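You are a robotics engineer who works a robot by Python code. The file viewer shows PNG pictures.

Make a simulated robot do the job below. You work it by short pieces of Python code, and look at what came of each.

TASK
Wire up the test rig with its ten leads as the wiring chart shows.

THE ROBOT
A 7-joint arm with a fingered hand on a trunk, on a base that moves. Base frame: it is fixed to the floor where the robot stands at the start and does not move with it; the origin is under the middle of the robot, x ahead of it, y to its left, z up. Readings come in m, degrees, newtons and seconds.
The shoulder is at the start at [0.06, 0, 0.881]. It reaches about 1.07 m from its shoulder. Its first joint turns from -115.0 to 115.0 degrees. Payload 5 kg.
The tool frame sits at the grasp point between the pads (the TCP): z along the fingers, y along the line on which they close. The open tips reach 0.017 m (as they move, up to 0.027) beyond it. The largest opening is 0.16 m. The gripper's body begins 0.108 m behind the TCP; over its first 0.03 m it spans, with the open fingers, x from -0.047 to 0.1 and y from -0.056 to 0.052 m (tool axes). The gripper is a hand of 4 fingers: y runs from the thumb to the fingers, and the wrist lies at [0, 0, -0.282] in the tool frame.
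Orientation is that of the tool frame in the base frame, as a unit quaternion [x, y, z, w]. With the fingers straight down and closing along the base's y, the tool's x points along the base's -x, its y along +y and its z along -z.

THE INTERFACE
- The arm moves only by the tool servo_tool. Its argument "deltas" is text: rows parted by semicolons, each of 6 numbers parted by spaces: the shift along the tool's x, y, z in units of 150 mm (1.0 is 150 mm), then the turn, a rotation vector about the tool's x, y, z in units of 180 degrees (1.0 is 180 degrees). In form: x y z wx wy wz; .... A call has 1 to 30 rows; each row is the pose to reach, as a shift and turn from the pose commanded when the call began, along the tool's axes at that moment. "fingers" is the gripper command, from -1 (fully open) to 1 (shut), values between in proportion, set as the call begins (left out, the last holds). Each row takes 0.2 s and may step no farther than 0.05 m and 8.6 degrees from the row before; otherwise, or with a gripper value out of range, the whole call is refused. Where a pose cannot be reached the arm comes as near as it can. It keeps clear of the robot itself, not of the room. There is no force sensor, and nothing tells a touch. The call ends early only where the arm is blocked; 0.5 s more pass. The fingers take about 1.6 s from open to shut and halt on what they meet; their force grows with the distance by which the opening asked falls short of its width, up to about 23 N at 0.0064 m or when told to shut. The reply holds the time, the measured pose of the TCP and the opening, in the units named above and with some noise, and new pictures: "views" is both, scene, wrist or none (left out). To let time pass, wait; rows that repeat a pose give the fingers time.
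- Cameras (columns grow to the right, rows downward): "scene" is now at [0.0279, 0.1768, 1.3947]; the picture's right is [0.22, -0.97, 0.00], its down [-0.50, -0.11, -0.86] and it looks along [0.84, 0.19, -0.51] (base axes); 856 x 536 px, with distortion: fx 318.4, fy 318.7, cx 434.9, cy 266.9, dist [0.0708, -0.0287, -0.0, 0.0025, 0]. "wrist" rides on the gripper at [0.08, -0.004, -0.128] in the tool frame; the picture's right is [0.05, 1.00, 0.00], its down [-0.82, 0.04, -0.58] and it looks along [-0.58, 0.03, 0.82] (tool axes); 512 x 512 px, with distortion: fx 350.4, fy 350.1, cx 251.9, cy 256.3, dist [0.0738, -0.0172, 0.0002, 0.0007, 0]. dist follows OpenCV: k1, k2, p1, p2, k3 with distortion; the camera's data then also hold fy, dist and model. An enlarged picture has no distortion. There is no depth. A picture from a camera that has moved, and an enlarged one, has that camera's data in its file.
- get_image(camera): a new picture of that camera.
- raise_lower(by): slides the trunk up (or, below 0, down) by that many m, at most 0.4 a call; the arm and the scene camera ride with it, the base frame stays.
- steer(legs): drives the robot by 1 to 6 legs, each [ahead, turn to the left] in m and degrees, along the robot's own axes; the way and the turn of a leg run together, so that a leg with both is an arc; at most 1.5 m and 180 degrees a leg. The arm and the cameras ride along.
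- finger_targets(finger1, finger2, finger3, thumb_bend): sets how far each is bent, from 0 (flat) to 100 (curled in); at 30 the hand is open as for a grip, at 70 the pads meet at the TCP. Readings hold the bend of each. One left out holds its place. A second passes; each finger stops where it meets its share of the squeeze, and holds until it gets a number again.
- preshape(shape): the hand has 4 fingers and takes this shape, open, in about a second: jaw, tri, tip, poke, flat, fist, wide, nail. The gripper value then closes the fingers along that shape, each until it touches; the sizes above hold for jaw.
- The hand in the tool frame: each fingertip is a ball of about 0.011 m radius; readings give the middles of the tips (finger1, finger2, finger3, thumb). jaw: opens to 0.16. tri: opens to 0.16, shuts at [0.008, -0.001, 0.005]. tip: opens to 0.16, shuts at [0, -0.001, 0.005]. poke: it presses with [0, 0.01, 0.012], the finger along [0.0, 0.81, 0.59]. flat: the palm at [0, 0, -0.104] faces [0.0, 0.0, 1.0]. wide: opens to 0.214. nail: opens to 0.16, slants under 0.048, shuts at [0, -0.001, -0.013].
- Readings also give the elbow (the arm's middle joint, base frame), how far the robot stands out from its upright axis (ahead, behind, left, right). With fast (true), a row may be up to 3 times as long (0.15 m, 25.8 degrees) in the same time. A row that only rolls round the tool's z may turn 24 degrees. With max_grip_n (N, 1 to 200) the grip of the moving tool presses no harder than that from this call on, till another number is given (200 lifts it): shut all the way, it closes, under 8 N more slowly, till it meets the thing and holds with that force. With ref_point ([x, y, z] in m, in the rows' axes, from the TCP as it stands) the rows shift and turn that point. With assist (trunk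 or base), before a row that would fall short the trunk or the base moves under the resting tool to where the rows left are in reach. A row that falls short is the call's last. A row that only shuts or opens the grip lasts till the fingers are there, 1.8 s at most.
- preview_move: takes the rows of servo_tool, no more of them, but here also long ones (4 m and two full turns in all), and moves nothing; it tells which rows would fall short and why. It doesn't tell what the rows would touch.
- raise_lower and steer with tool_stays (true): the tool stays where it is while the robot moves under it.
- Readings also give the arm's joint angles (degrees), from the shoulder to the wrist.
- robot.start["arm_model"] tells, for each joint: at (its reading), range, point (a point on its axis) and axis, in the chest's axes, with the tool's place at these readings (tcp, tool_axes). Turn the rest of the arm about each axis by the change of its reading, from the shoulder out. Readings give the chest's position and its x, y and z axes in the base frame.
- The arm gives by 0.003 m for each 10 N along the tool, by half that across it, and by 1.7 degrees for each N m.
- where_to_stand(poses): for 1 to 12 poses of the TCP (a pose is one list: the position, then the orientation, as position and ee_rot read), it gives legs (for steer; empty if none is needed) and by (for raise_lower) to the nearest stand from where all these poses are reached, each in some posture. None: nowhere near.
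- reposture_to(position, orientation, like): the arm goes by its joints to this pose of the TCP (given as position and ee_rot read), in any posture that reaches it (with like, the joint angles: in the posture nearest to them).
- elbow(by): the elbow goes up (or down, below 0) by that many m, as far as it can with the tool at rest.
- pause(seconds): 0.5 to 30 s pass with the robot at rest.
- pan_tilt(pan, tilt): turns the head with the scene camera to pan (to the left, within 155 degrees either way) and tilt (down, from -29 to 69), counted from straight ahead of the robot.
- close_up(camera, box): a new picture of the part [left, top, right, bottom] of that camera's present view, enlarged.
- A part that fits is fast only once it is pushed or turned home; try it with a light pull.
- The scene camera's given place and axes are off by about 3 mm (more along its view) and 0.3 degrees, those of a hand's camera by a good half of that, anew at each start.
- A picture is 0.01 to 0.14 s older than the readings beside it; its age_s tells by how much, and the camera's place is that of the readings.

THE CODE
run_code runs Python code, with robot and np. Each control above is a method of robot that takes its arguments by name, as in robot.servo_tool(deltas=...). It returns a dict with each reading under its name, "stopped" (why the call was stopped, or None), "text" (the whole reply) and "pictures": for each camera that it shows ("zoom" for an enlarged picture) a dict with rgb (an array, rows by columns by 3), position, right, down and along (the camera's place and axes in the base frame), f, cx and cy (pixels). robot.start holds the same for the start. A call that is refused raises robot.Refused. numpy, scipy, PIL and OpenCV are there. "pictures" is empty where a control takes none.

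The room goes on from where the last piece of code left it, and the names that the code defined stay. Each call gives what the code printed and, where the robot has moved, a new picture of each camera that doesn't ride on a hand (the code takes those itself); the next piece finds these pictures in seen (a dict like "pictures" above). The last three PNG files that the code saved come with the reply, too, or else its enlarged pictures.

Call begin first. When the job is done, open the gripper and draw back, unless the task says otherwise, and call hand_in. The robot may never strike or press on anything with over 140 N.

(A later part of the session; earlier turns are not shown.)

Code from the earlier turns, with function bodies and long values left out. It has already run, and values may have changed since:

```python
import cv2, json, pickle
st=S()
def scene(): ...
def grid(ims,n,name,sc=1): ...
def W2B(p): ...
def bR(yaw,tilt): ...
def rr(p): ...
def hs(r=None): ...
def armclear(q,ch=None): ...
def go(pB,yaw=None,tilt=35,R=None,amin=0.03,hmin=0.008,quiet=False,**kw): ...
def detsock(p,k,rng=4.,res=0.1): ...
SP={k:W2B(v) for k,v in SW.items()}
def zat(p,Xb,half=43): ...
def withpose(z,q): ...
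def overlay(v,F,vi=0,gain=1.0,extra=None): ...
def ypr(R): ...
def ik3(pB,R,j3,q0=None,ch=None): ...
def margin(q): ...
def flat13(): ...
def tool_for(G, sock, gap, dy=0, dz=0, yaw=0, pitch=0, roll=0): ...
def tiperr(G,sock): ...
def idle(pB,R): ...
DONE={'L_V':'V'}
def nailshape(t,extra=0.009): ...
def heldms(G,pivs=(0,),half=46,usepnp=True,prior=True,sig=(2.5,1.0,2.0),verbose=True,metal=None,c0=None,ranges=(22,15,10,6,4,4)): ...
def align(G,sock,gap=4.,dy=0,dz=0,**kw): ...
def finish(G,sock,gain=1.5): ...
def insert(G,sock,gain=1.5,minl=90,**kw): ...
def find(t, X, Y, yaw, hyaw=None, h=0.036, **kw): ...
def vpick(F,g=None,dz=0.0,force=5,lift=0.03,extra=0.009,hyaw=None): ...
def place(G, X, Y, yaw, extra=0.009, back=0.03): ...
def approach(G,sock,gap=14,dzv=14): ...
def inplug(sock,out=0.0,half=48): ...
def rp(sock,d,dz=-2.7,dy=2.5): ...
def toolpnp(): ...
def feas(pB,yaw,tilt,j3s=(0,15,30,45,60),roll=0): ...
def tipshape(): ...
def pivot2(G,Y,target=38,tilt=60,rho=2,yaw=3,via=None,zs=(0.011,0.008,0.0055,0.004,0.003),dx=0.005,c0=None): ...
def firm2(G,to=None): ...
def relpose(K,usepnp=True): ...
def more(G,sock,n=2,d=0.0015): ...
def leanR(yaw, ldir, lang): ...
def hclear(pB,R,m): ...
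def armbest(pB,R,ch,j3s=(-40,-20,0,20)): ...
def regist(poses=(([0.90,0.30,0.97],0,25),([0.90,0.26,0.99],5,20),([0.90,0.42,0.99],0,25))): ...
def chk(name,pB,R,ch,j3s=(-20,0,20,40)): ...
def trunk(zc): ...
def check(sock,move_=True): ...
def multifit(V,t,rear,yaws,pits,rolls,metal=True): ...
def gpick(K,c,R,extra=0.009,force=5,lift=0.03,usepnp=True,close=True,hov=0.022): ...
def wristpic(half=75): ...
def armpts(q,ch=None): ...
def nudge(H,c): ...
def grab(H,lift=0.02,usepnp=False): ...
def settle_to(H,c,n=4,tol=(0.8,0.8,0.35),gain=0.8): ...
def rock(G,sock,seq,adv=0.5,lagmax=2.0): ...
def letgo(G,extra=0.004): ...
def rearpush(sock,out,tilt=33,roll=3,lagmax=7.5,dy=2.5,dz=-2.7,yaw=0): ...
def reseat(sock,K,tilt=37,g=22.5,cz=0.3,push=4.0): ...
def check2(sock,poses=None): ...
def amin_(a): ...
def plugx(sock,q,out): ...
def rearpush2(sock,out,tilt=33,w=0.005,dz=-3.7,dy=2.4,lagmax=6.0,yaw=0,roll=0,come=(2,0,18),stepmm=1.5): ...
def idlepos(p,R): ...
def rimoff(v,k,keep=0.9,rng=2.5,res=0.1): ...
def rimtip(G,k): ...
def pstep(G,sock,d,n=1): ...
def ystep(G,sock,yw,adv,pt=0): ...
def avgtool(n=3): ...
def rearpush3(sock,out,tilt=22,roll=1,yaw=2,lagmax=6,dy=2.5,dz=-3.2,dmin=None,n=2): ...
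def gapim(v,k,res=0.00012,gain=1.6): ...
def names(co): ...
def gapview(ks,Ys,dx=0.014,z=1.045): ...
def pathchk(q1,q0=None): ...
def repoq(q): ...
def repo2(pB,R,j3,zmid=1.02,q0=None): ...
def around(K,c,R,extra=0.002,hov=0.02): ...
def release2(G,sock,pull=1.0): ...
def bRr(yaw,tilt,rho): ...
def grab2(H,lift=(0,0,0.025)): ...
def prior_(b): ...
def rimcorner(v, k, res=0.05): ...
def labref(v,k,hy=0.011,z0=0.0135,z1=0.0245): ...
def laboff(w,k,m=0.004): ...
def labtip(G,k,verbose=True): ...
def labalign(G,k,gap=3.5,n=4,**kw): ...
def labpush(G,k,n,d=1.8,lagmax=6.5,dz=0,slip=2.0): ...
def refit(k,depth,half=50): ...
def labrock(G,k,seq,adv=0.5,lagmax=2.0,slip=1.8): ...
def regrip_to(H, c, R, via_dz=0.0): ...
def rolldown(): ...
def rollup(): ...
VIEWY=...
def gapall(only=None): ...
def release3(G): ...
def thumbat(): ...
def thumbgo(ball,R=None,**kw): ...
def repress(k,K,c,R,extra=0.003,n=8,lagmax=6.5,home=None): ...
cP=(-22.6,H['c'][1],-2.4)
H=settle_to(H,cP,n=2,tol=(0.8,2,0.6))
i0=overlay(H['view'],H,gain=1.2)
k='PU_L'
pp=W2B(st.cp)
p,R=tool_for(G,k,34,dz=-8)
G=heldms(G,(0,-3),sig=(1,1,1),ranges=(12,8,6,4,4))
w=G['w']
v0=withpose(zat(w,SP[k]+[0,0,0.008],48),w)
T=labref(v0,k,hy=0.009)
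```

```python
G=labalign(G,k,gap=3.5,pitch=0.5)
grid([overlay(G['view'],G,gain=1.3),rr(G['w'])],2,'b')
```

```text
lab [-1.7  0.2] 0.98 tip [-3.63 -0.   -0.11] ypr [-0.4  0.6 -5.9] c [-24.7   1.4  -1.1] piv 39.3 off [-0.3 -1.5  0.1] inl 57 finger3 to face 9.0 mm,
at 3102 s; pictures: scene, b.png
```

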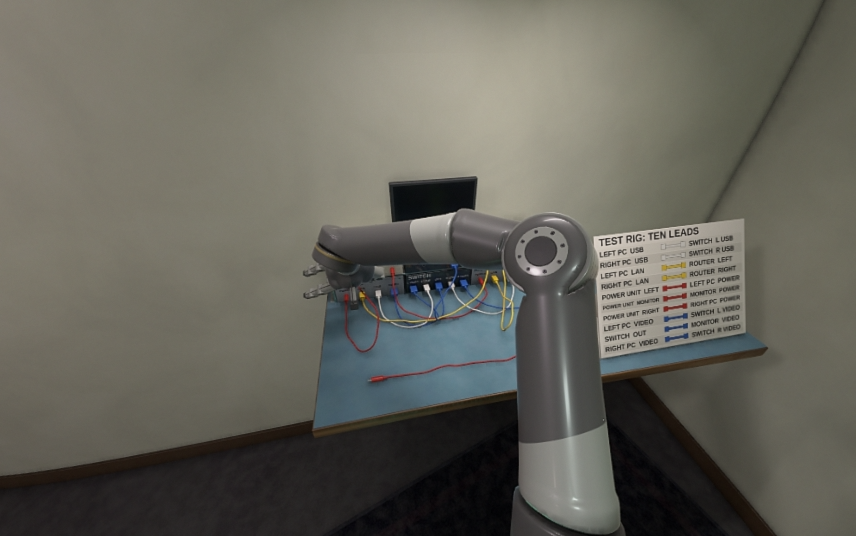

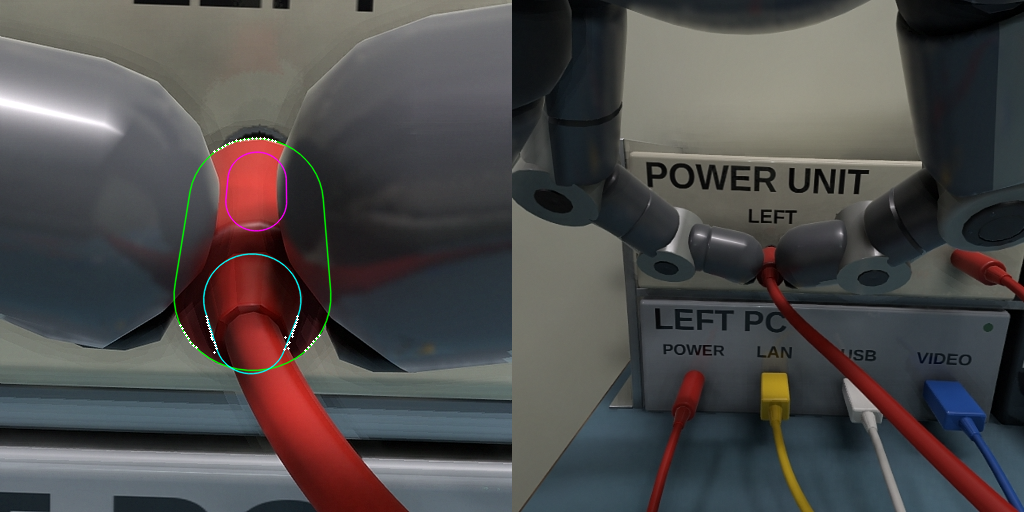

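```python
print(idle(W2B(st.cp),st.cR))
print({k_:v for k_,v in st.r.items() if k_ not in('pictures','text')})
```

```text
finger3 to face 9.5 mm, finger1 over bench 83.1 mm
{'stopped': None, 'clock': 3101.9, 'position': [0.814, 0.8683, 0.9512], 'ee_rot': [-0.067, 0.937, 0.025, 0.341], 'gripper_width': 0.1293, 'shape': 'fingers', 'bend': [0.0, 73.0, 0.0, 86.0], 'fingertips': [[0.0297, 0.1253, -0.0153], [-0.0005, 0.0119, -0.0106], [-0.0304, 0.1254, -0.0157], [0.0003, -0.0152, -0.0147]], 'joint angles': [23.7, 42.9, 67.2, 95.1, -99.4, 62.2, -31.8], 'elbow': [0.4423, 0.5134, 1.2591], 'trunk travel left (down, up)': [-0.599, 0.391], 'robot x, y, heading': [0.106, 0.5313, 10.3], 'stands out': [0.794, 0.302, 0.346, 0.345], 'chest position': [0.1066, 0.5322, 0.9966], 'chest axes': [[0.9836, 0.1802, -0.0001], [-0.1802, 0.9836, -0.0001], [0.0001, 0.0001, 1.0]], 'head pan, tilt': [-12.0, 35.1]}
at 3102 s; pictures: none, as the robot has not moved
```

```python
print(idlepos(W2B(st.cp),st.cR))
G=labpush(G,k,12,lagmax=5)
grid([overlay(G['view'],G,gain=1.3),rr(G['w'])],2,'b')
```

```text
[array([0.9276, 0.836 , 0.9443]), array([0.9503, 0.7219, 0.9601]), array([0.9734, 0.8347, 0.9833]), array([0.9463, 0.6949, 0.9627])]
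lab [-1.   0.1] 0.98 tip [-1.71 -0.08 -0.43] ypr [-0.3  0.7 -5.8] c [-24.9   1.4  -1. ] piv 39.2 off [-0.4 -0.9 -0.4] inl 57 finger3 to face 7.3 mm, 
lab [-0.2 -0.8] 0.96 tip [ 0.63 -0.36  0.09] ypr [-0.1  0.7 -6. ] c [-25.1   1.4  -0.9] piv 39.2 off [-0.1 -0.5 -1. ] inl 57 finger3 to face 5.4 mm, 
lab [-1.3  0.9] 0.96 tip [ 2.76  0.93 -0.35] ypr [-0.2  0.8 -6. ] c [-25.2   1.4  -0.8] piv 39.1 off [ 0.1 -0.6  0.3] inl 56 finger3 to face 3.4 mm, 
lab [-0.7  0. ] 0.96 tip [ 4.63 -0.07 -0.6 ] ypr [-1.3  0.6 -6. ] c [-25.5   1.3  -0.7] piv 39.4 off [-0.  -0.3 -0.5] inl 57 finger3 to face 1.7 mm, 
lab [-1.1  0.7] 0.97 tip [ 5.04  0.09 -0.62] ypr [-1.2  0.3 -5.8] c [-25.7   1.3  -0.6] piv 39.5 off [-1.7 -0.7  0.4] inl 55 finger3 to face 1.7 mm, 
lab [-0.1  0. ] 0.98 tip [ 7.18 -0.03 -0.8 ] ypr [-1.7 -0.4 -5.9] c [-25.9   1.3  -0.6] piv 40.2 off [-1.5  0.6  0. ] inl 53 finger3 to face -0.5 mm,
lab [-1.  0.] 0.97 tip [ 9.25 -0.02 -0.93] ypr [-1.9  0.2 -5.9] c [-26.    1.3  -0.3] piv 39.7 off [-1.3 -0.2 -0.2] inl 54 finger3 to face -2.3 mm,
lab [-0.6  0. ] 0.98 tip [ 9.96 -0.21 -0.97] ypr [-2.9  1.8 -5.9] c [-23.7   1.1   1.5] piv 38.1 off [-0.1  0.5  0.7] inl 71 finger3 to face -5.4 mm,
lag 0.6
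at 3112 s; pictures: scene, b.png
```

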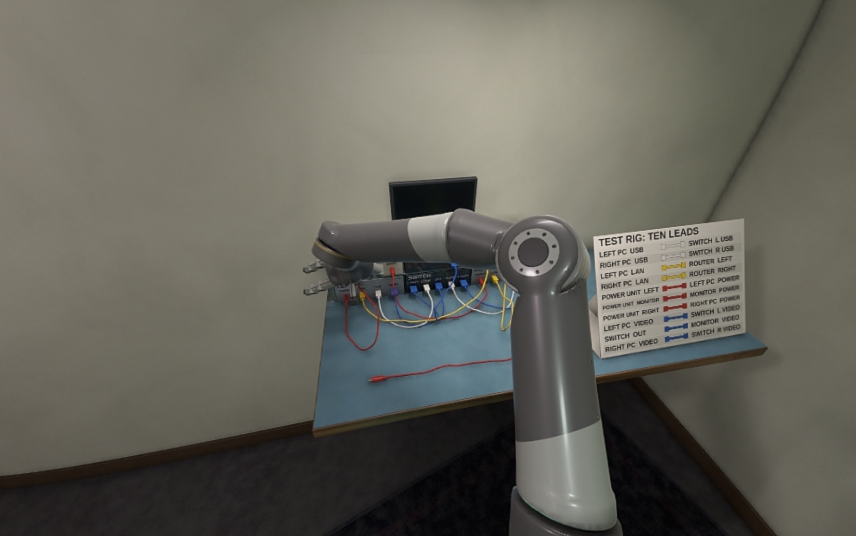

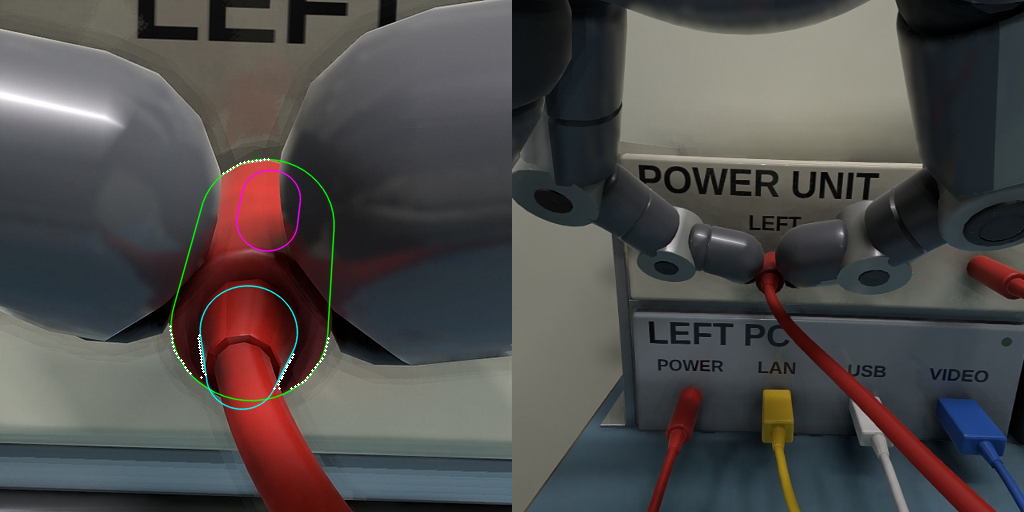

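```python
release3(G)
Y=SP[k][1]
K,ims=check2(k,poses=(([0.93,Y,1.01],0,15),([0.92,Y-0.033,1.01],20,22)))
grid(ims,2,'b')
```

```text
P front [0.9883 0.7075 0.9527] yaw,pitchup,roll [-2.1  0.9  0. ] med 0.61 inl 247/282
PU_L [-5.  -0.9 -0.5]
at 3122 s; pictures: scene, b.png
```

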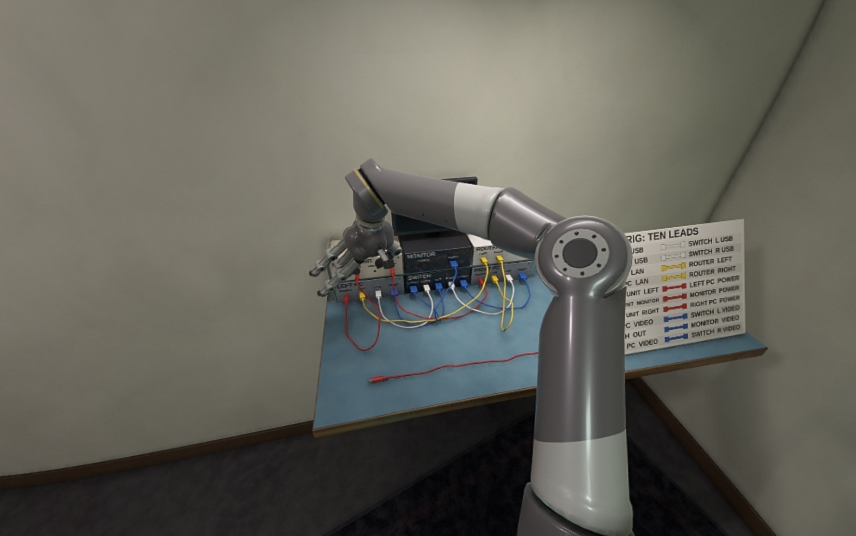

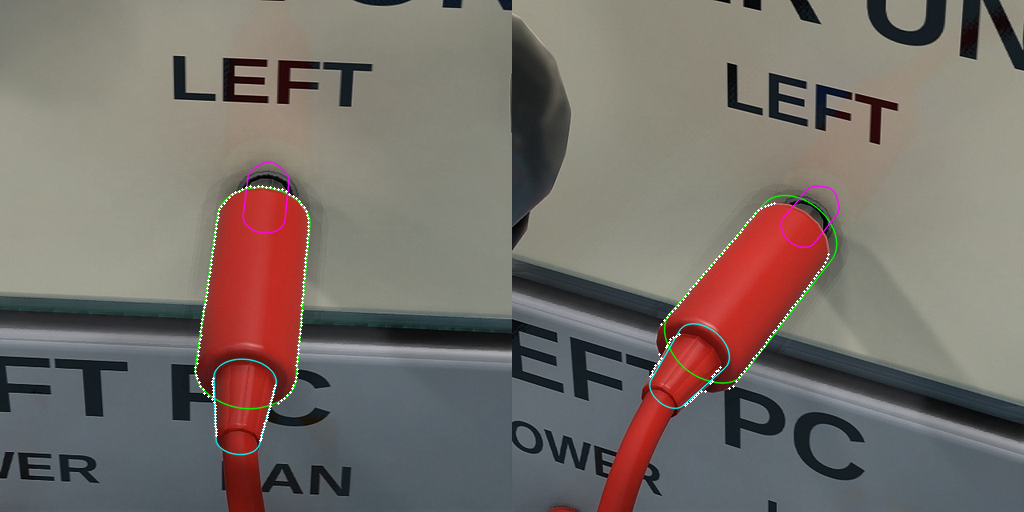

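```python
G=repress(k,K,(-23.3,2.4,-2.3),bRr(0,42,0),lagmax=5)
```

```text
ypr [-2.1  1.3  0. ] inl 127/133 c [-25.1   1.3  -2.7] piv 40.5 side -2.3 roll 0.1 off [ 0.3 -0.4  0.2] pnp 0
ypr [-2.   1.3  0.1] inl 112/119 c [-24.    2.2  -2.8] piv 40.4 side -2.3 roll 0.1 off [ 0.5 -1.3 -1.9] pnp 0
ypr [-2.   1.5  0.1] inl 117/124 c [-23.    2.1  -2. ] piv 40.3 side -2.3 roll 0.1 off [ 0.1 -1.4 -0.6] pnp 0
finger3 to face 3.9 mm, finger1 over bench 81.0 mm [  24.   43.   66.   95. -101.   59.  -31.]
ypr [-1.1  2.7  0.1] inl 58/58 c [-22.9   2.4  -1.3] piv 39.1 side -1.3 roll 0.1 off [-0.2 -1.5 -0.5] pnp 0
[ 5.  -1.5 -0.2]
  yw 0.8 pt -1.9 s 0.0 tip [ 4.5 -0.4  1. ] ypr [-0.5  1.1 -0.2] c [-23.1   2.4  -1.2] piv 39.3 off [-0.8 -0.3  0.8]
tip [ 4.7 -0.4  0.9] off [-2.1 -0.4  0.7] c [-23.2   2.4  -1.1] piv 39.1
tip [ 4.8 -0.5  0.9] off [-3.5 -0.   0.8] c [-23.3   2.3  -1.1] piv 39.2
tip [ 5.9 -1.3  0.4] off [-3.8 -0.6  0.4] c [-23.3   2.2  -1.1] piv 39.4
tip [ 8.  -0.8 -0.2] off [-3.1  0.1  0.2] c [-23.4   2.   -1. ] piv 39.7
tip [ 9.2 -0.  -0.7] off [-3.4  1.1 -0. ] c [-23.5   2.   -1. ] piv 40.1
tip [10.6 -2.1 -0.5] off [-3.5 -0.9  0.3] c [-23.5   1.9  -1. ] piv 40.3
tip [13.8 -0.8 -1.2] off [-1.2 -0.5  0.7] c [-23.    0.8  -0.1] piv 41.0
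tip [13.6 -1.5 -0.9] off [-2.5 -0.3  0.6] c [-22.8   0.6   0.1] piv 39.7
[-5.7  0.5 -0. ] finger3 to face -3.0 mm, finger1 over bench 84.9 mm
at 3145 s; pictures: scene, b.png
```

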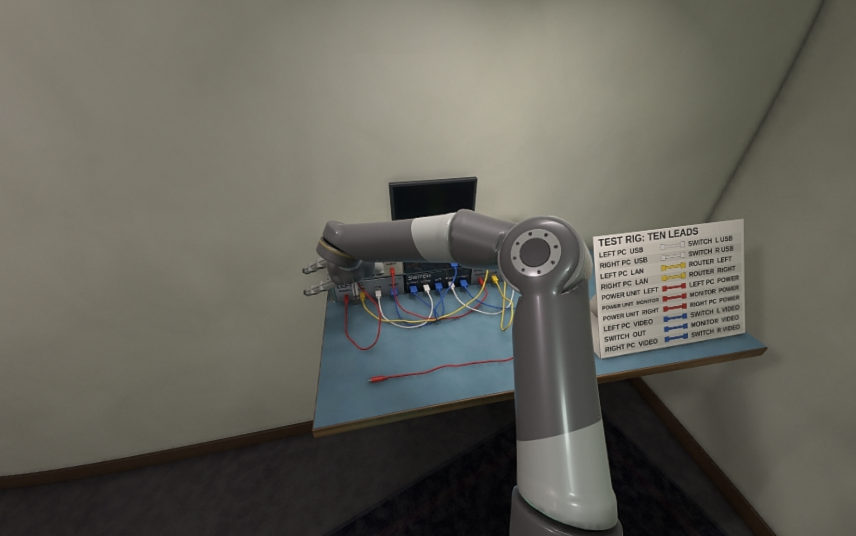

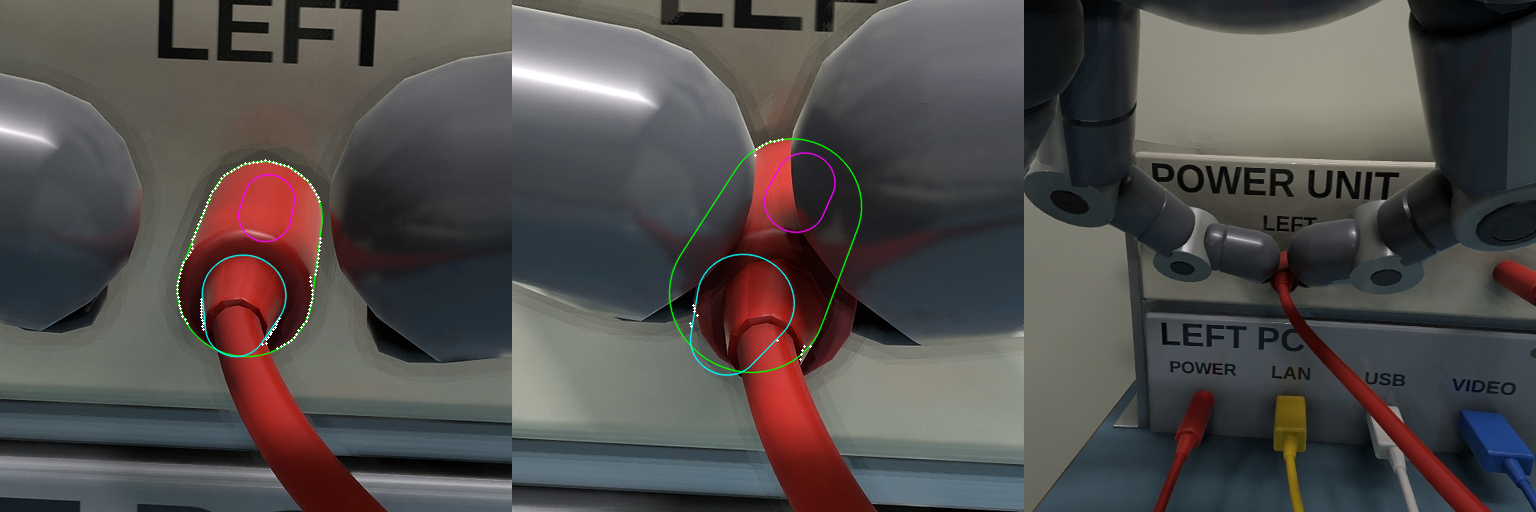

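```python
release3(G)
K,ims=check2(k,poses=(([0.93,Y,1.01],0,15),([0.92,Y-0.033,1.01],20,22)))
grid(ims,2,'b')
```

```text
P front [0.9917 0.7076 0.9553] yaw,pitchup,roll [-0.5 -0.4  0. ] med 0.55 inl 225/313
PU_L [-1.6 -0.9  2.2]
at 3155 s; pictures: scene, b.png
```

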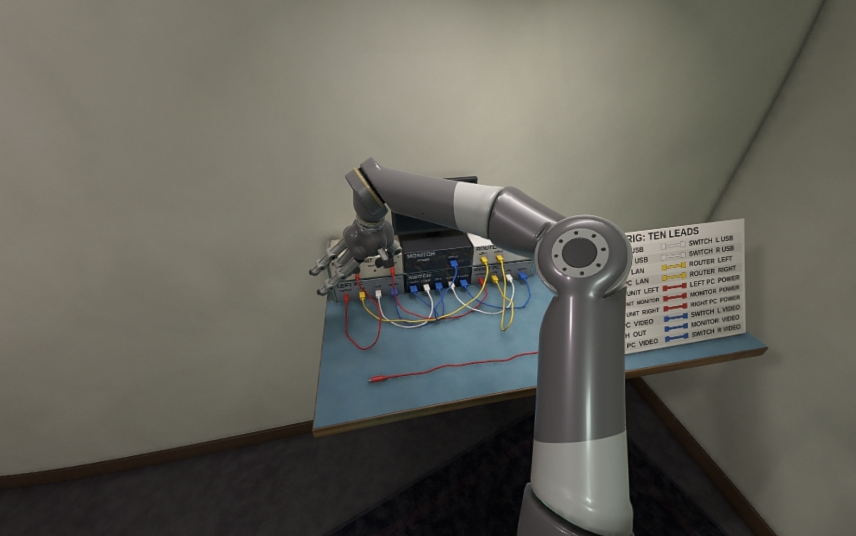

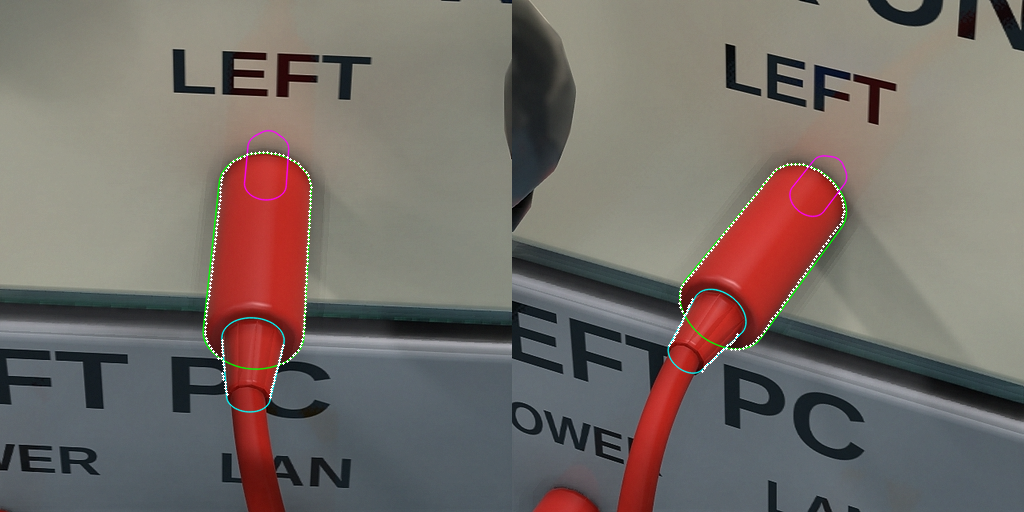

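```python
DONE[k]='P'; print(VIEWY)
go([0.88,0.66,1.06],0,30,step=0.02)
rolldown(); GV=gapall(only=['PU_L','L_P','PU_R','L_L','L_U','L_V'])
grid([gapim(GV[k_],k_)[:330] for k_ in GV],6,'b')
```

```text
{0.21: ['RP_V', 'RP_U', 'RP_L', 'R_R'], 0.35: ['S_RU', 'R_L', 'S_RV'], 0.41: ['RP_P', 'M_V'], 0.44: ['S_LU'], 0.53: ['S_O', 'S_LV', 'L_V', 'M_P'], 0.59: ['L_U', 'PU_R'], 0.64: ['L_L', 'PU_M'], 0.72: ['L_P', 'PU_L']}
at [0.8801 0.6598 1.0601] q [ 41.  33.  82.  94. -77.  74. -58.] arm ('mon', 0.235) err [ 0.1 -0.2  0.1]
at 3178 s; pictures: scene, b.png
```

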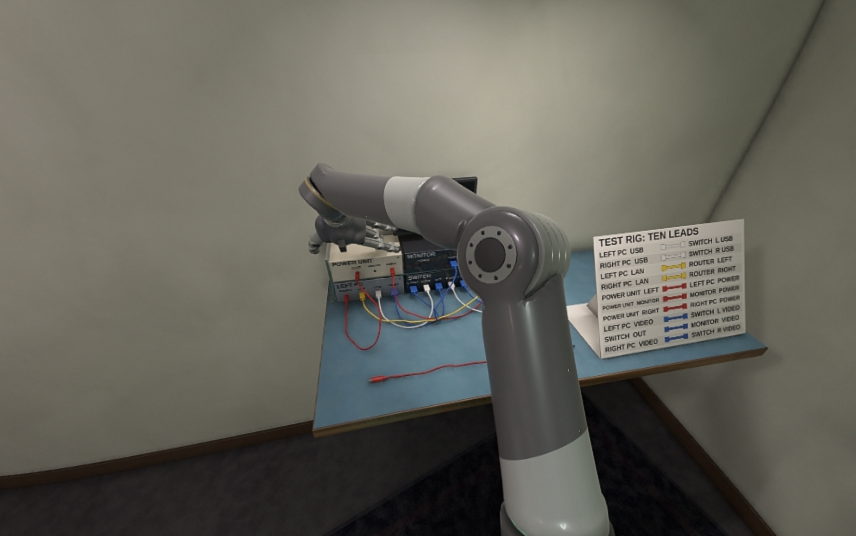

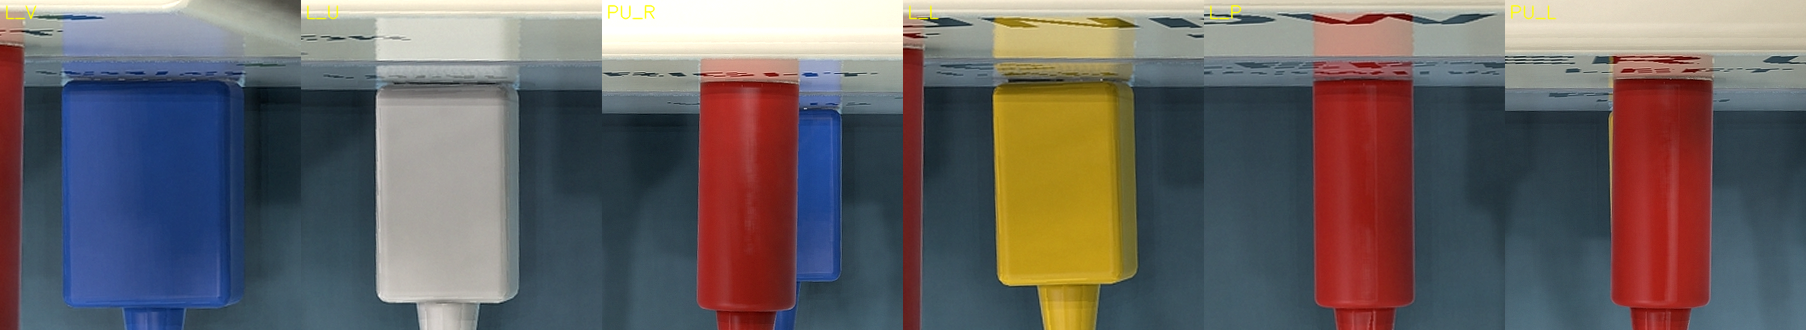

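```python
rollup()
print(np.round(st.r['joint angles']))
```

```text
[ 79.  34. 101. 103. -71.  61. -71.]
at 3187 s; pictures: scene
```

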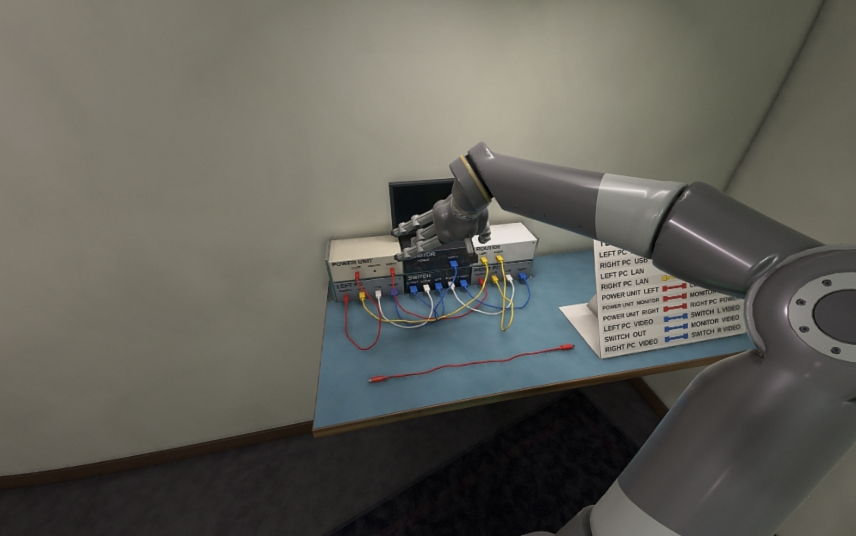

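```python
for j3 in (-40,-20,0,20,40,60,80):
    out=[]
    for pB,R in (([0.697,0.21,0.885],bR(-90,0)),([0.697,0.21,0.86],bRr(-90,40,6.3)),([0.96,0.513,0.953],bR(1,40))):
        try:
            q=ik3(pB,R,j3); out.append((np.round(q).astype(int).tolist(),round(margin(q)),armclear(q)))
        except Exception as e: out.append(str(e))
    print(j3,*out,sep='\n   ')
```

```text
-40
   ([2, 25, -40, 101, -1, 71, -68], 43, ('chart', 0.065))
   ([-20, 21, -40, 123, -58, 38, 17], 24, ('table', 0.118))
   ([-33, 24, -40, 102, 35, 27, -130], 42, ('rig', 0.148))
-20
   ([18, 22, -20, 101, -11, 69, -60], 40, ('chart', 0.065))
   ([-3, 17, -20, 123, -69, 44, 22], 24, ('table', 0.118))
   ([-17, 20, -20, 102, 16, 23, -113], 38, ('rig', 0.148))
0
   ([34, 21, 0, 101, -19, 69, -53], 39, ('chart', 0.065))
   ([15, 16, 0, 123, -76, 49, 24], 24, ('table', 0.118))
   ([-1, 19, 0, 102, -5, 21, -96], 37, ('rig', 0.148))
20
   ([50, 22, 20, 101, -28, 69, -46], 40, ('chart', 0.065))
   ([33, 17, 20, 123, -83, 55, 26], 24, ('table', 0.118))
   ([16, 20, 20, 102, -26, 22, -79], 38, ('rig', 0.148))
40
   ([66, 25, 40, 101, -38, 71, -39], 43, ('chart', 0.065))
   ([51, 21, 40, 123, -91, 62, 26], 24, ('table', 0.118))
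   ([32, 24, 40, 102, -48, 26, -64], 42, ('rig', 0.148))
60
   ([79, 33, 60, 101, -53, 76, -30], 33, ('chart', 0.065))
   ([67, 29, 60, 123, -102, 74, 25], 24, ('table', 0.118))
   ([45, 32, 60, 102, -70, 35, -53], 45, ('rig', 0.148))
80
   ([88, 48, 80, 101, -76, 90, -22], 24, ('chart', 0.065))
   ([132, -85, 80, 123, 58, 65, -91], -67, ('table', 0.115))
   ([54, 47, 80, 102, -95, 53, -49], 45, ('rig', 0.148))
at 3187 s; pictures: none, as the robot has not moved
```

```python
go([0.78,0.42,1.08],0,20,step=0.02)
repo2([0.72,0.33,1.02],bR(-45,5),10)
nailshape('P',0.009); flat13()
go([0.70,0.24,0.95],-90,0,step=0.02,hmin=0.0)
F=find('P',0.697,0.20,-90)
grid([overlay(F['view'],F,gain=1.3),rr(F['w'])],2,'b'); print(np.round(st.r['joint angles']))
```

```text
at [0.7798 0.4202 1.0799] q [ 87.  35. 105. 102. -66.  83. -91.] arm ('chart', 0.288) err [-0.2  0.2 -0.1]
to [0.7473 0.3905 1.0199] [ 59.  18.  58.  94. -47.  93. -96.] 35.73404054986338 0.248 0.144
   at [0.7476 0.3903 1.0197] q [ 57.  17.  56.  95. -46.  92. -96.] [ 0.3 -0.1 -0.2]
to [0.7198 0.3295 1.0201] [ 29.   7.  10.  99. -27.  83. -86.] 24.595073913770648 0.206 0.135
   at [0.7195 0.3301 1.0202] q [ 30.   7.  11. 100. -27.  82. -86.] [-0.4  0.5  0.1]
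at [0.6988 0.2397 0.9489] q [ 33.  16.   2.  99. -22.  77. -52.] arm ('chart', 0.104) err [-1.2 -0.3 -1.1]
P front [0.6971 0.1803 0.8567] yaw,pitchup,roll [-89.9  -0.    0. ] med 0.29 inl 204/206
[ 36.  22.   1. 100. -19.  69. -53.]
at 3206 s; pictures: scene, b.png
```

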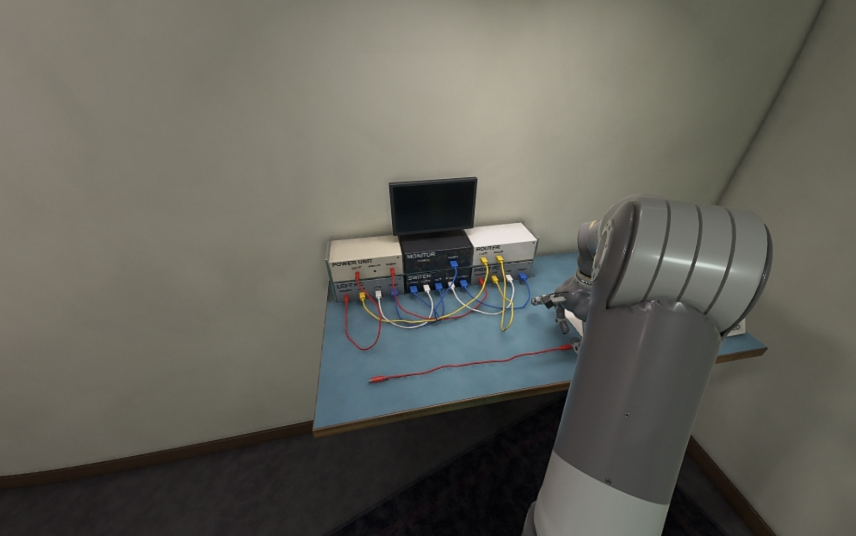

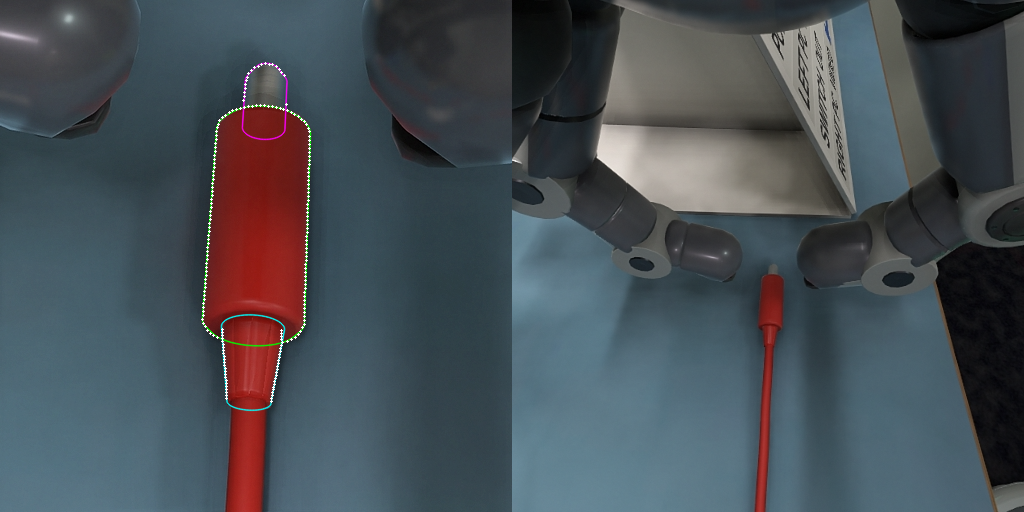

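```python
cP=(-22.4,2.4,-2.4)
H=gpick(F,cP,bRr(-89.9,40,6.3),usepnp=False,close=False,extra=-0.001)
H=settle_to(H,cP,n=3,tol=(0.6,0.5,0.4)); print(idle(W2B(st.cp),st.cR))
grid([overlay(H['view'],H,gain=1.3),rr(H['w'])],2,'b')
```

```text
grasp err [-0.   0.8  0.3] 0
  grasp err [-0.1  0.7  0.3] 0
ypr [-89.9   0.4   0. ] inl 90/91 c [-23.1   2.5  -1.8] piv 39.5 side 0.0 roll 6.3 off [-0.  -1.   0.8] pnp 0
ypr [-89.9   0.5  -0. ] inl 91/92 c [-22.3   2.8  -1.6] piv 39.4 side -0.0 roll 6.3 off [ 0.4 -2.1  0.3] pnp 0
ypr [-89.8   0.4   0.1] inl 92/93 c [-21.9   2.3  -2.1] piv 39.5 side -0.0 roll 6.3 off [ 0.7 -1.7  3. ] pnp 0
finger3 to face 164.8 mm, finger1 over bench -4.0 mm
at 3217 s; pictures: scene, b.png
```

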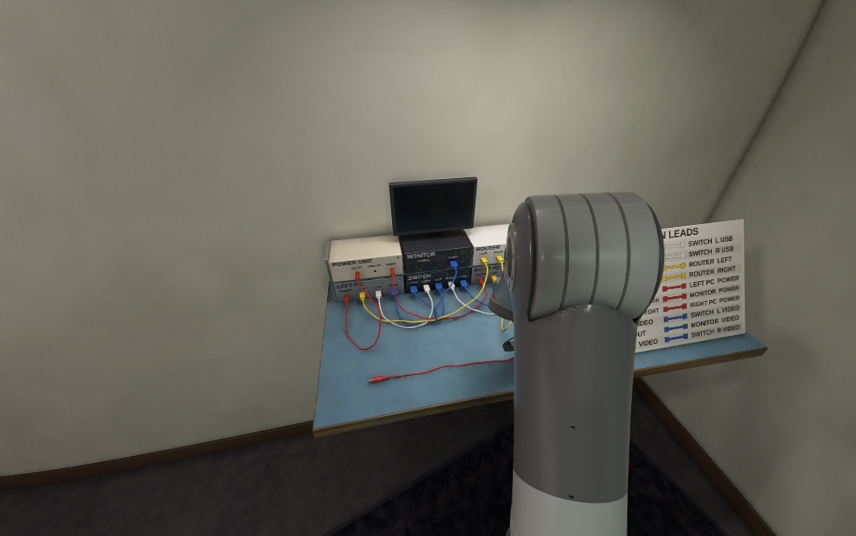

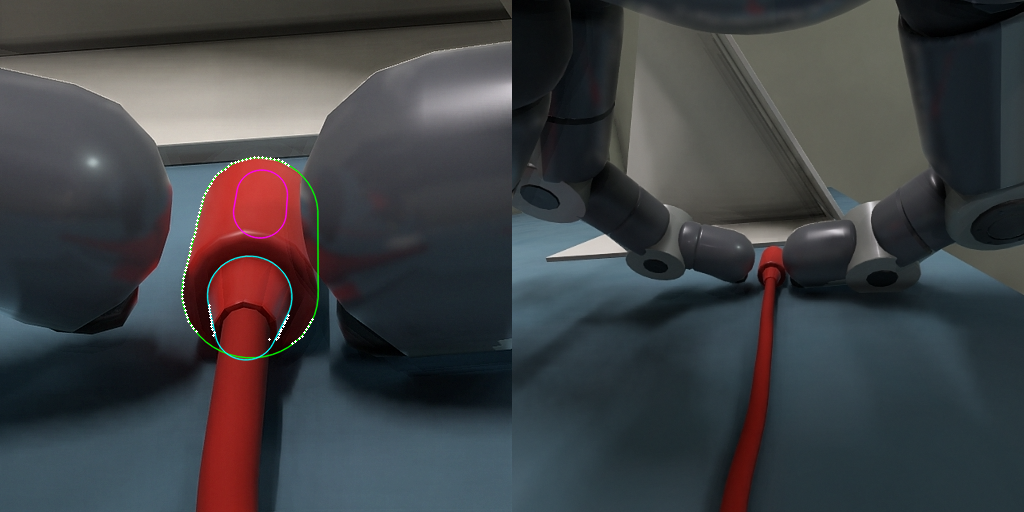

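```python
go(W2B(st.cp)+[0,0.0005,0.001],hmin=-0.03,quiet=True)
G,ims=grab2(H)
grid(ims+[rr(G['w'])],3,'b')
```

```text
ypr [-89.8   0.8   0.9] inl 59/61 c [-22.4   2.1  -1.8] piv 38.9 side 0.1 roll 6.3 off [ 2.5 -1.3  0.7] pnp 0
w 0.002 bend [6.0, 74.0, 24.0, 60.0] [[0.0303, 0.1194, -0.0101], [0.0001, 0.0122, -0.0109], [-0.0301, 0.0982, 0.0025], [-0.0004, -0.0154, -0.0125]]
ypr [-89.2   1.5   0.1] inl 58/59 c [-22.6   2.3  -1.4] piv 38.5 side 0.7 roll 6.3 off [ 0.3 -0.6  0.3] pnp 0
w 0.1251 bend [4.0, 74.0, 0.0, 60.0] [[0.0297, 0.1208, -0.0107], [0.0001, 0.0122, -0.0109], [-0.0298, 0.127, -0.0163], [-0.0002, -0.0155, -0.0129]]
at 3227 s; pictures: scene, b.png
```

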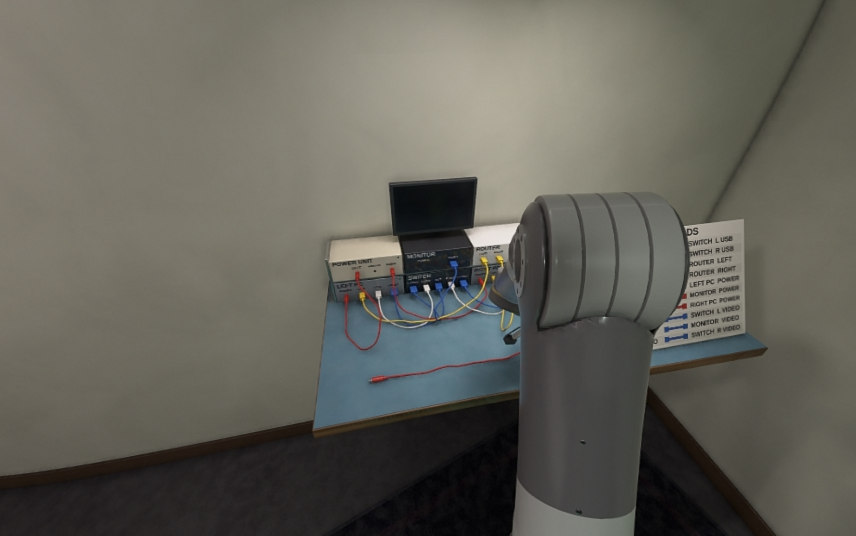

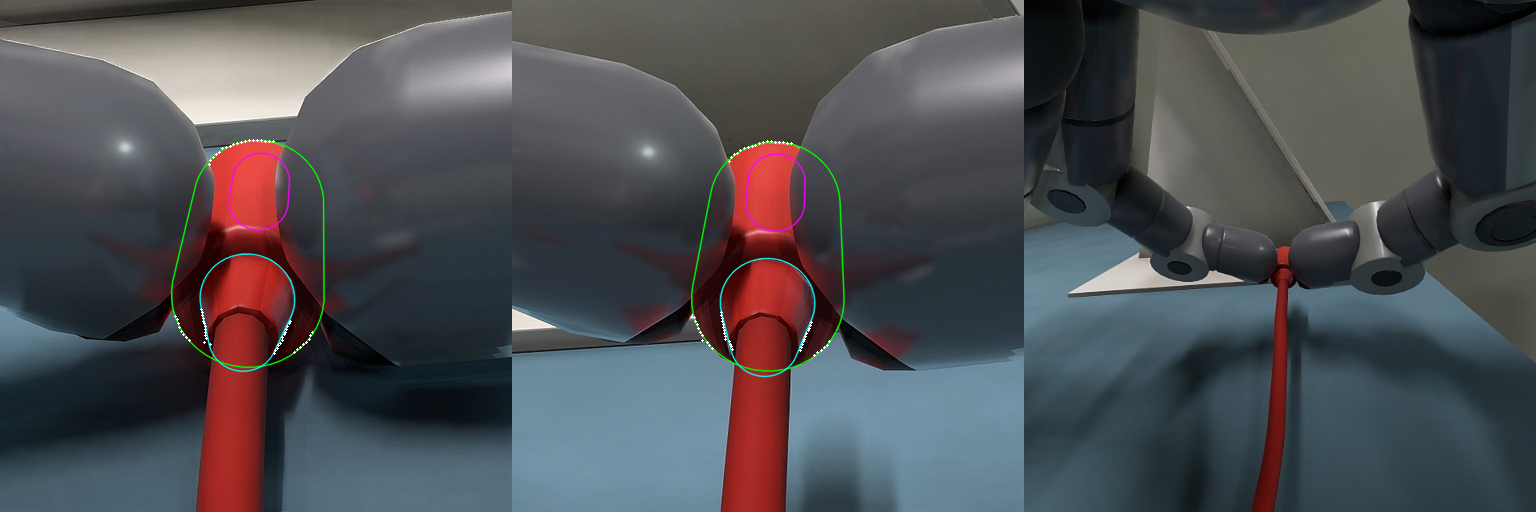

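```python
k='M_P'
pp=W2B(st.cp)
go([pp[0]-0.005,pp[1]+0.01,0.93],step=0.012,hmin=-0.03); flat13(); hs()
go([0.71,0.26,1.0],R=bRr(-80,39,6.3),step=0.015,astep=4)
go([0.78,0.38,1.03],R=bRr(-40,39,6.3),step=0.015,astep=4)
s1=scene()
p,R=tool_for(G,k,90,dz=20); print(p)
go(p,R=R,step=0.012,astep=3)
G=heldms(G,(0,-3),sig=(1,1,1),ranges=(12,8,6,4,4)); print(np.round(tiperr(G,k),1),ypr(G['R']))
grid([overlay(G['view'],G,gain=1.3),rr(G['w'])],2,'b')
```

```text
at [0.6936 0.2141 0.9311] q [  4.  10. -12. 122. -67.  53.  10.] arm ('chart', 0.18) err [-0.2  0.3  1.1]
w 0.125 bend [4.0, 74.0, 0.0, 60.0] [[0.0297, 0.1208, -0.0107], [0.0001, 0.0122, -0.0109], [-0.0298, 0.127, -0.0163], [-0.0002, -0.0155, -0.0129]]
at [0.7109 0.2601 1.    ] q [  1.   1.  -9. 120. -63.  58.  -5.] arm ('chart', 0.233) err [0.9 0.1 0. ]
at [0.7798 0.3808 1.0304] q [ -4.  -6.  -8. 122. -45.  38. -38.] arm ('table', 0.284) err [-0.2  0.8  0.4]
[0.8718 0.5151 0.9715]
at [0.8718 0.516  0.9721] q [ -3.   7.  -2. 116.  -9.  21. -90.] arm ('table', 0.227) err [-0.   0.9  0.6]
ypr [-0.3  1.4 -6. ] inl 65/66 c [-22.6   2.3  -1.4] piv 37.2 side 0.4 roll 6.3 off [-0.1  0.1  0.6] pnp 1
[-90.1  -0.1  21.3] [-0.3  1.4 -6. ]
at 3241 s; pictures: scene, b.png
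```

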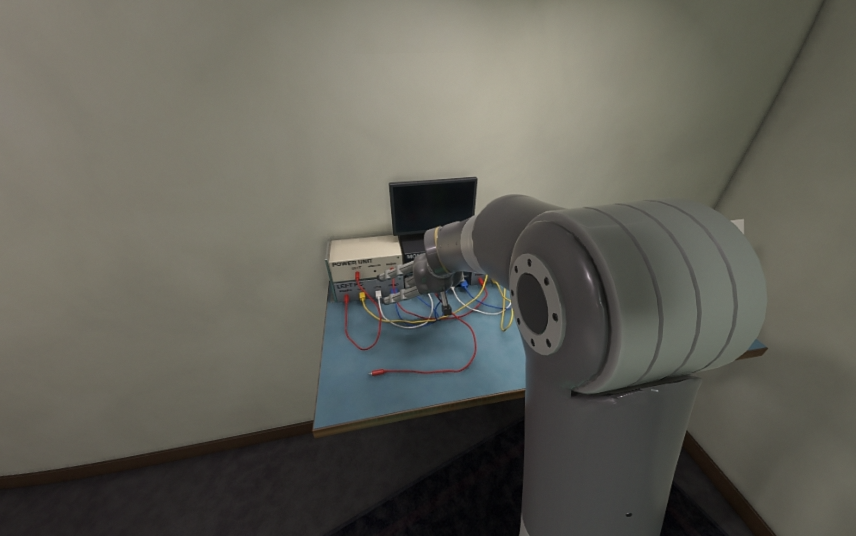

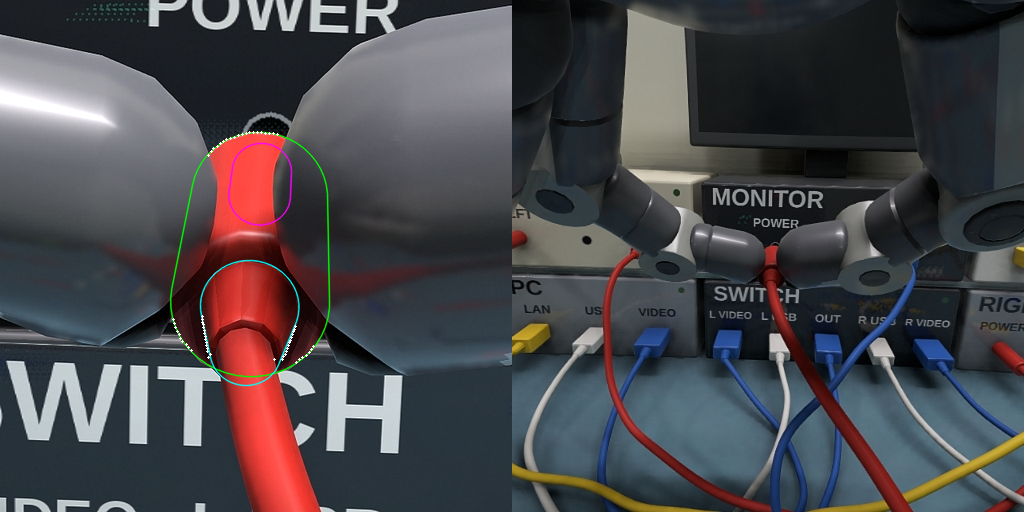

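```python
p,R=tool_for(G,k,34,dz=-7,yaw=1.5); go(p,R=R,step=0.008,hmin=-0.03)
G=heldms(G,(0,-3),sig=(1,1,1),ranges=(12,8,6,4,4)); print(np.round(tiperr(G,k),1),ypr(G['R']))
w=G['w']; v0=withpose(zat(w,SP[k]+[0,0,0.008],48),w)
print(detsock(v0,k,rng=3)[1:], SP[k]); print(idlepos(W2B(st.cp),st.cR))
T=labref(v0,k,hy=0.009)
grid([overlay(G['view'],G,gain=1.3),v0['rgb'],rr(w),np.repeat(cv2.resize(T,None,fx=2,fy=2)[...,None],3,2).astype(np.uint8)],2,'b')
```

```text
at [0.9285 0.5145 0.9458] q [  0.  17.   1. 107.  -6.  22. -96.] arm ('rig', 0.166) err [0.8 0.2 1.3]
ypr [ 1.7  0.4 -6.2] inl 67/68 c [-22.7   2.3  -1.3] piv 36.8 side 0.4 roll 6.3 off [-0.2  0.   0.4] pnp 1
[-34.1   0.2  -6.5] [ 1.7  0.4 -6.2]
(1.3569440841674805, array([0.9933, 0.5132, 0.9533])) [0.9933 0.513  0.9531]
[array([0.8952, 0.6345, 0.9351]), array([0.9208, 0.5264, 0.9532]), array([0.9391, 0.6415, 0.9755]), array([0.9203, 0.4986, 0.9549])]
at 3244 s; pictures: scene, b.png
```

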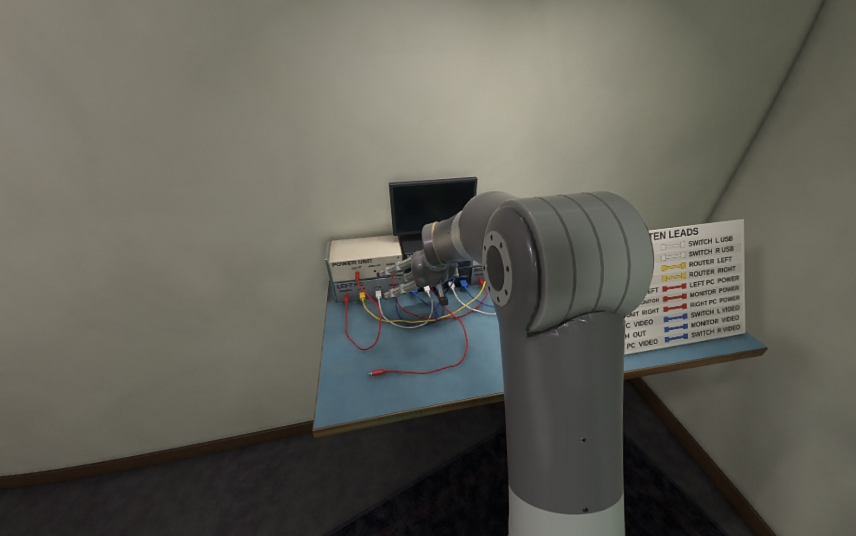

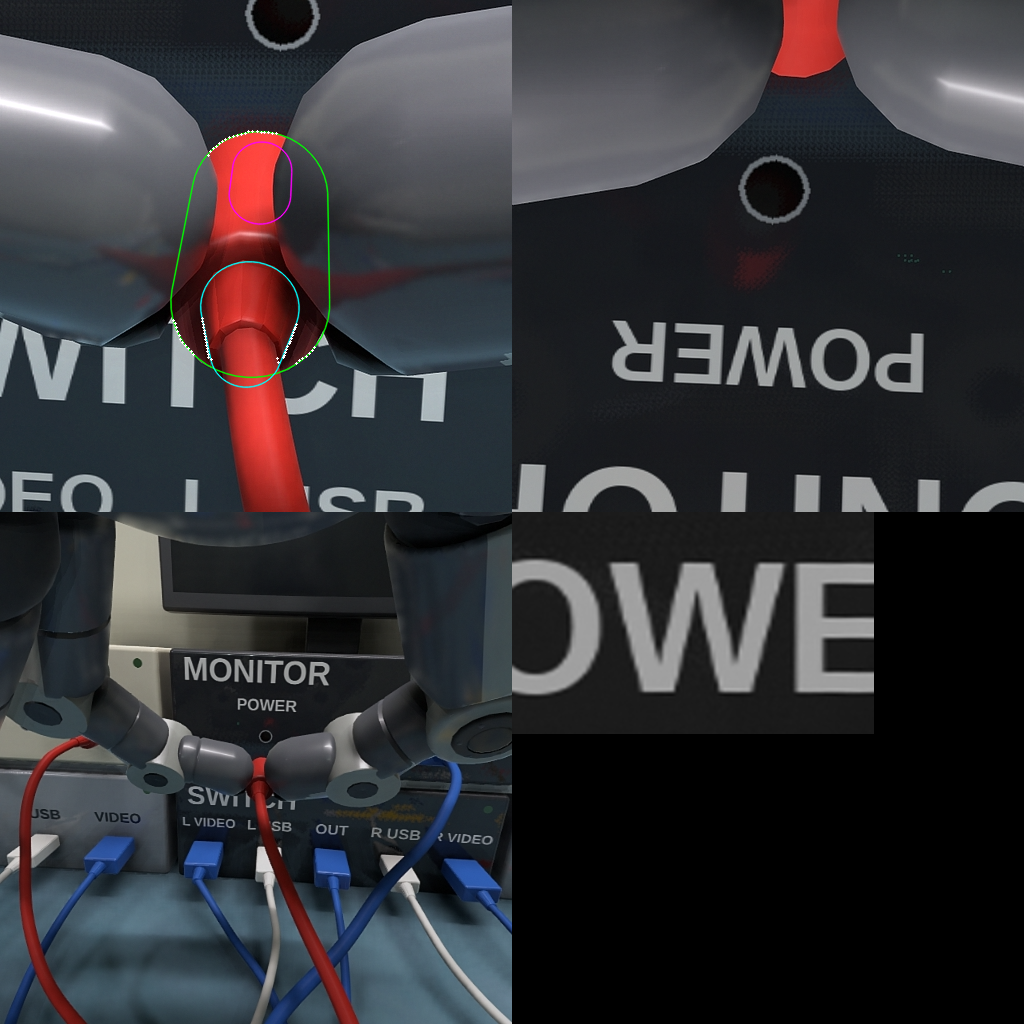

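```python
G=labalign(G,k,gap=3.5,pitch=0.5,yaw=1.2)
i0=overlay(G['view'],G,gain=1.3)
if G['s']>0.8 and np.abs(G['e'][1:]).max()<0.5:
    G=labpush(G,k,12,lagmax=5)
grid([i0,overlay(G['view'],G,gain=1.3),rr(G['w'])],3,'b')
```

```text
lab [0.  0.7] 0.99 tip [-3.25  0.22 -0.25] ypr [ 1.2  0.7 -6.3] c [-22.9   2.3  -1.2] piv 36.6 off [0.1 0.2 0.4] inl 66 finger3 to face 12.7 mm,
lab [1.  1.1] 0.99 tip [-2.18 -0.1  -0.27] ypr [ 1.2  0.8 -6.3] c [-23.    2.3  -1.1] piv 36.5 off [-0.7  1.   0.7] inl 67 finger3 to face 11.8 mm,
lab [0.7 0.1] 0.99 tip [-0.85 -0.33  0.72] ypr [ 1.2  0.7 -6.3] c [-23.    2.2  -1.1] piv 36.4 off [-1.2  0.4  0.5] inl 67 finger3 to face 10.6 mm,
lab [ 0.  -0.6] 0.99 tip [ 2.82 -0.21 -0.33] ypr [ 1.6  0.1 -6.3] c [-23.1   2.2  -1. ] piv 37.2 off [ 0.5 -0.5 -0.3] inl 53 finger3 to face 6.9 mm, 
lab [-0.2  0. ] 0.99 tip [ 1.98 -0.11 -0.01] ypr [ 1.3  0.3 -6.3] c [-23.2   2.2  -0.9] piv 37.0 off [-2.2 -0.5  0.6] inl 55 finger3 to face 7.8 mm, 
lab [-0.5  0.3] 0.99 tip [ 3.81 -0.1  -0.12] ypr [ 1.2  0.4 -6.3] c [-23.3   2.2  -0.8] piv 36.8 off [-2.2 -0.8  0.7] inl 56 finger3 to face 6.1 mm, 
lab [ 0.3 -0.5] 0.99 tip [ 5.79 -0.09 -0.29] ypr [ 1.   0.6 -6.3] c [-23.3   2.1  -0.8] piv 36.6 off [-2.1  0.1 -0.3] inl 56 finger3 to face 3.9 mm, 
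lab [ 0.2 -0.1] 0.99 tip [ 6.2  -0.07 -0.32] ypr [ 0.5  2.7 -6.4] c [-22.1   2.    0.3] piv 34.5 off [-2.2  0.3  0. ] inl 75 finger3 to face 2.3 mm, 
lab [-0.7  0. ] 0.98 tip [ 5.67 -0.07 -0.17] ypr [ 1.4  3.4 -6.4] c [-20.1   1.9   0.8] piv 33.8 off [-2.6 -1.1  0.5] inl 88 finger3 to face 0.9 mm, 
lag 2.1
at 3255 s; pictures: scene, b.png
```

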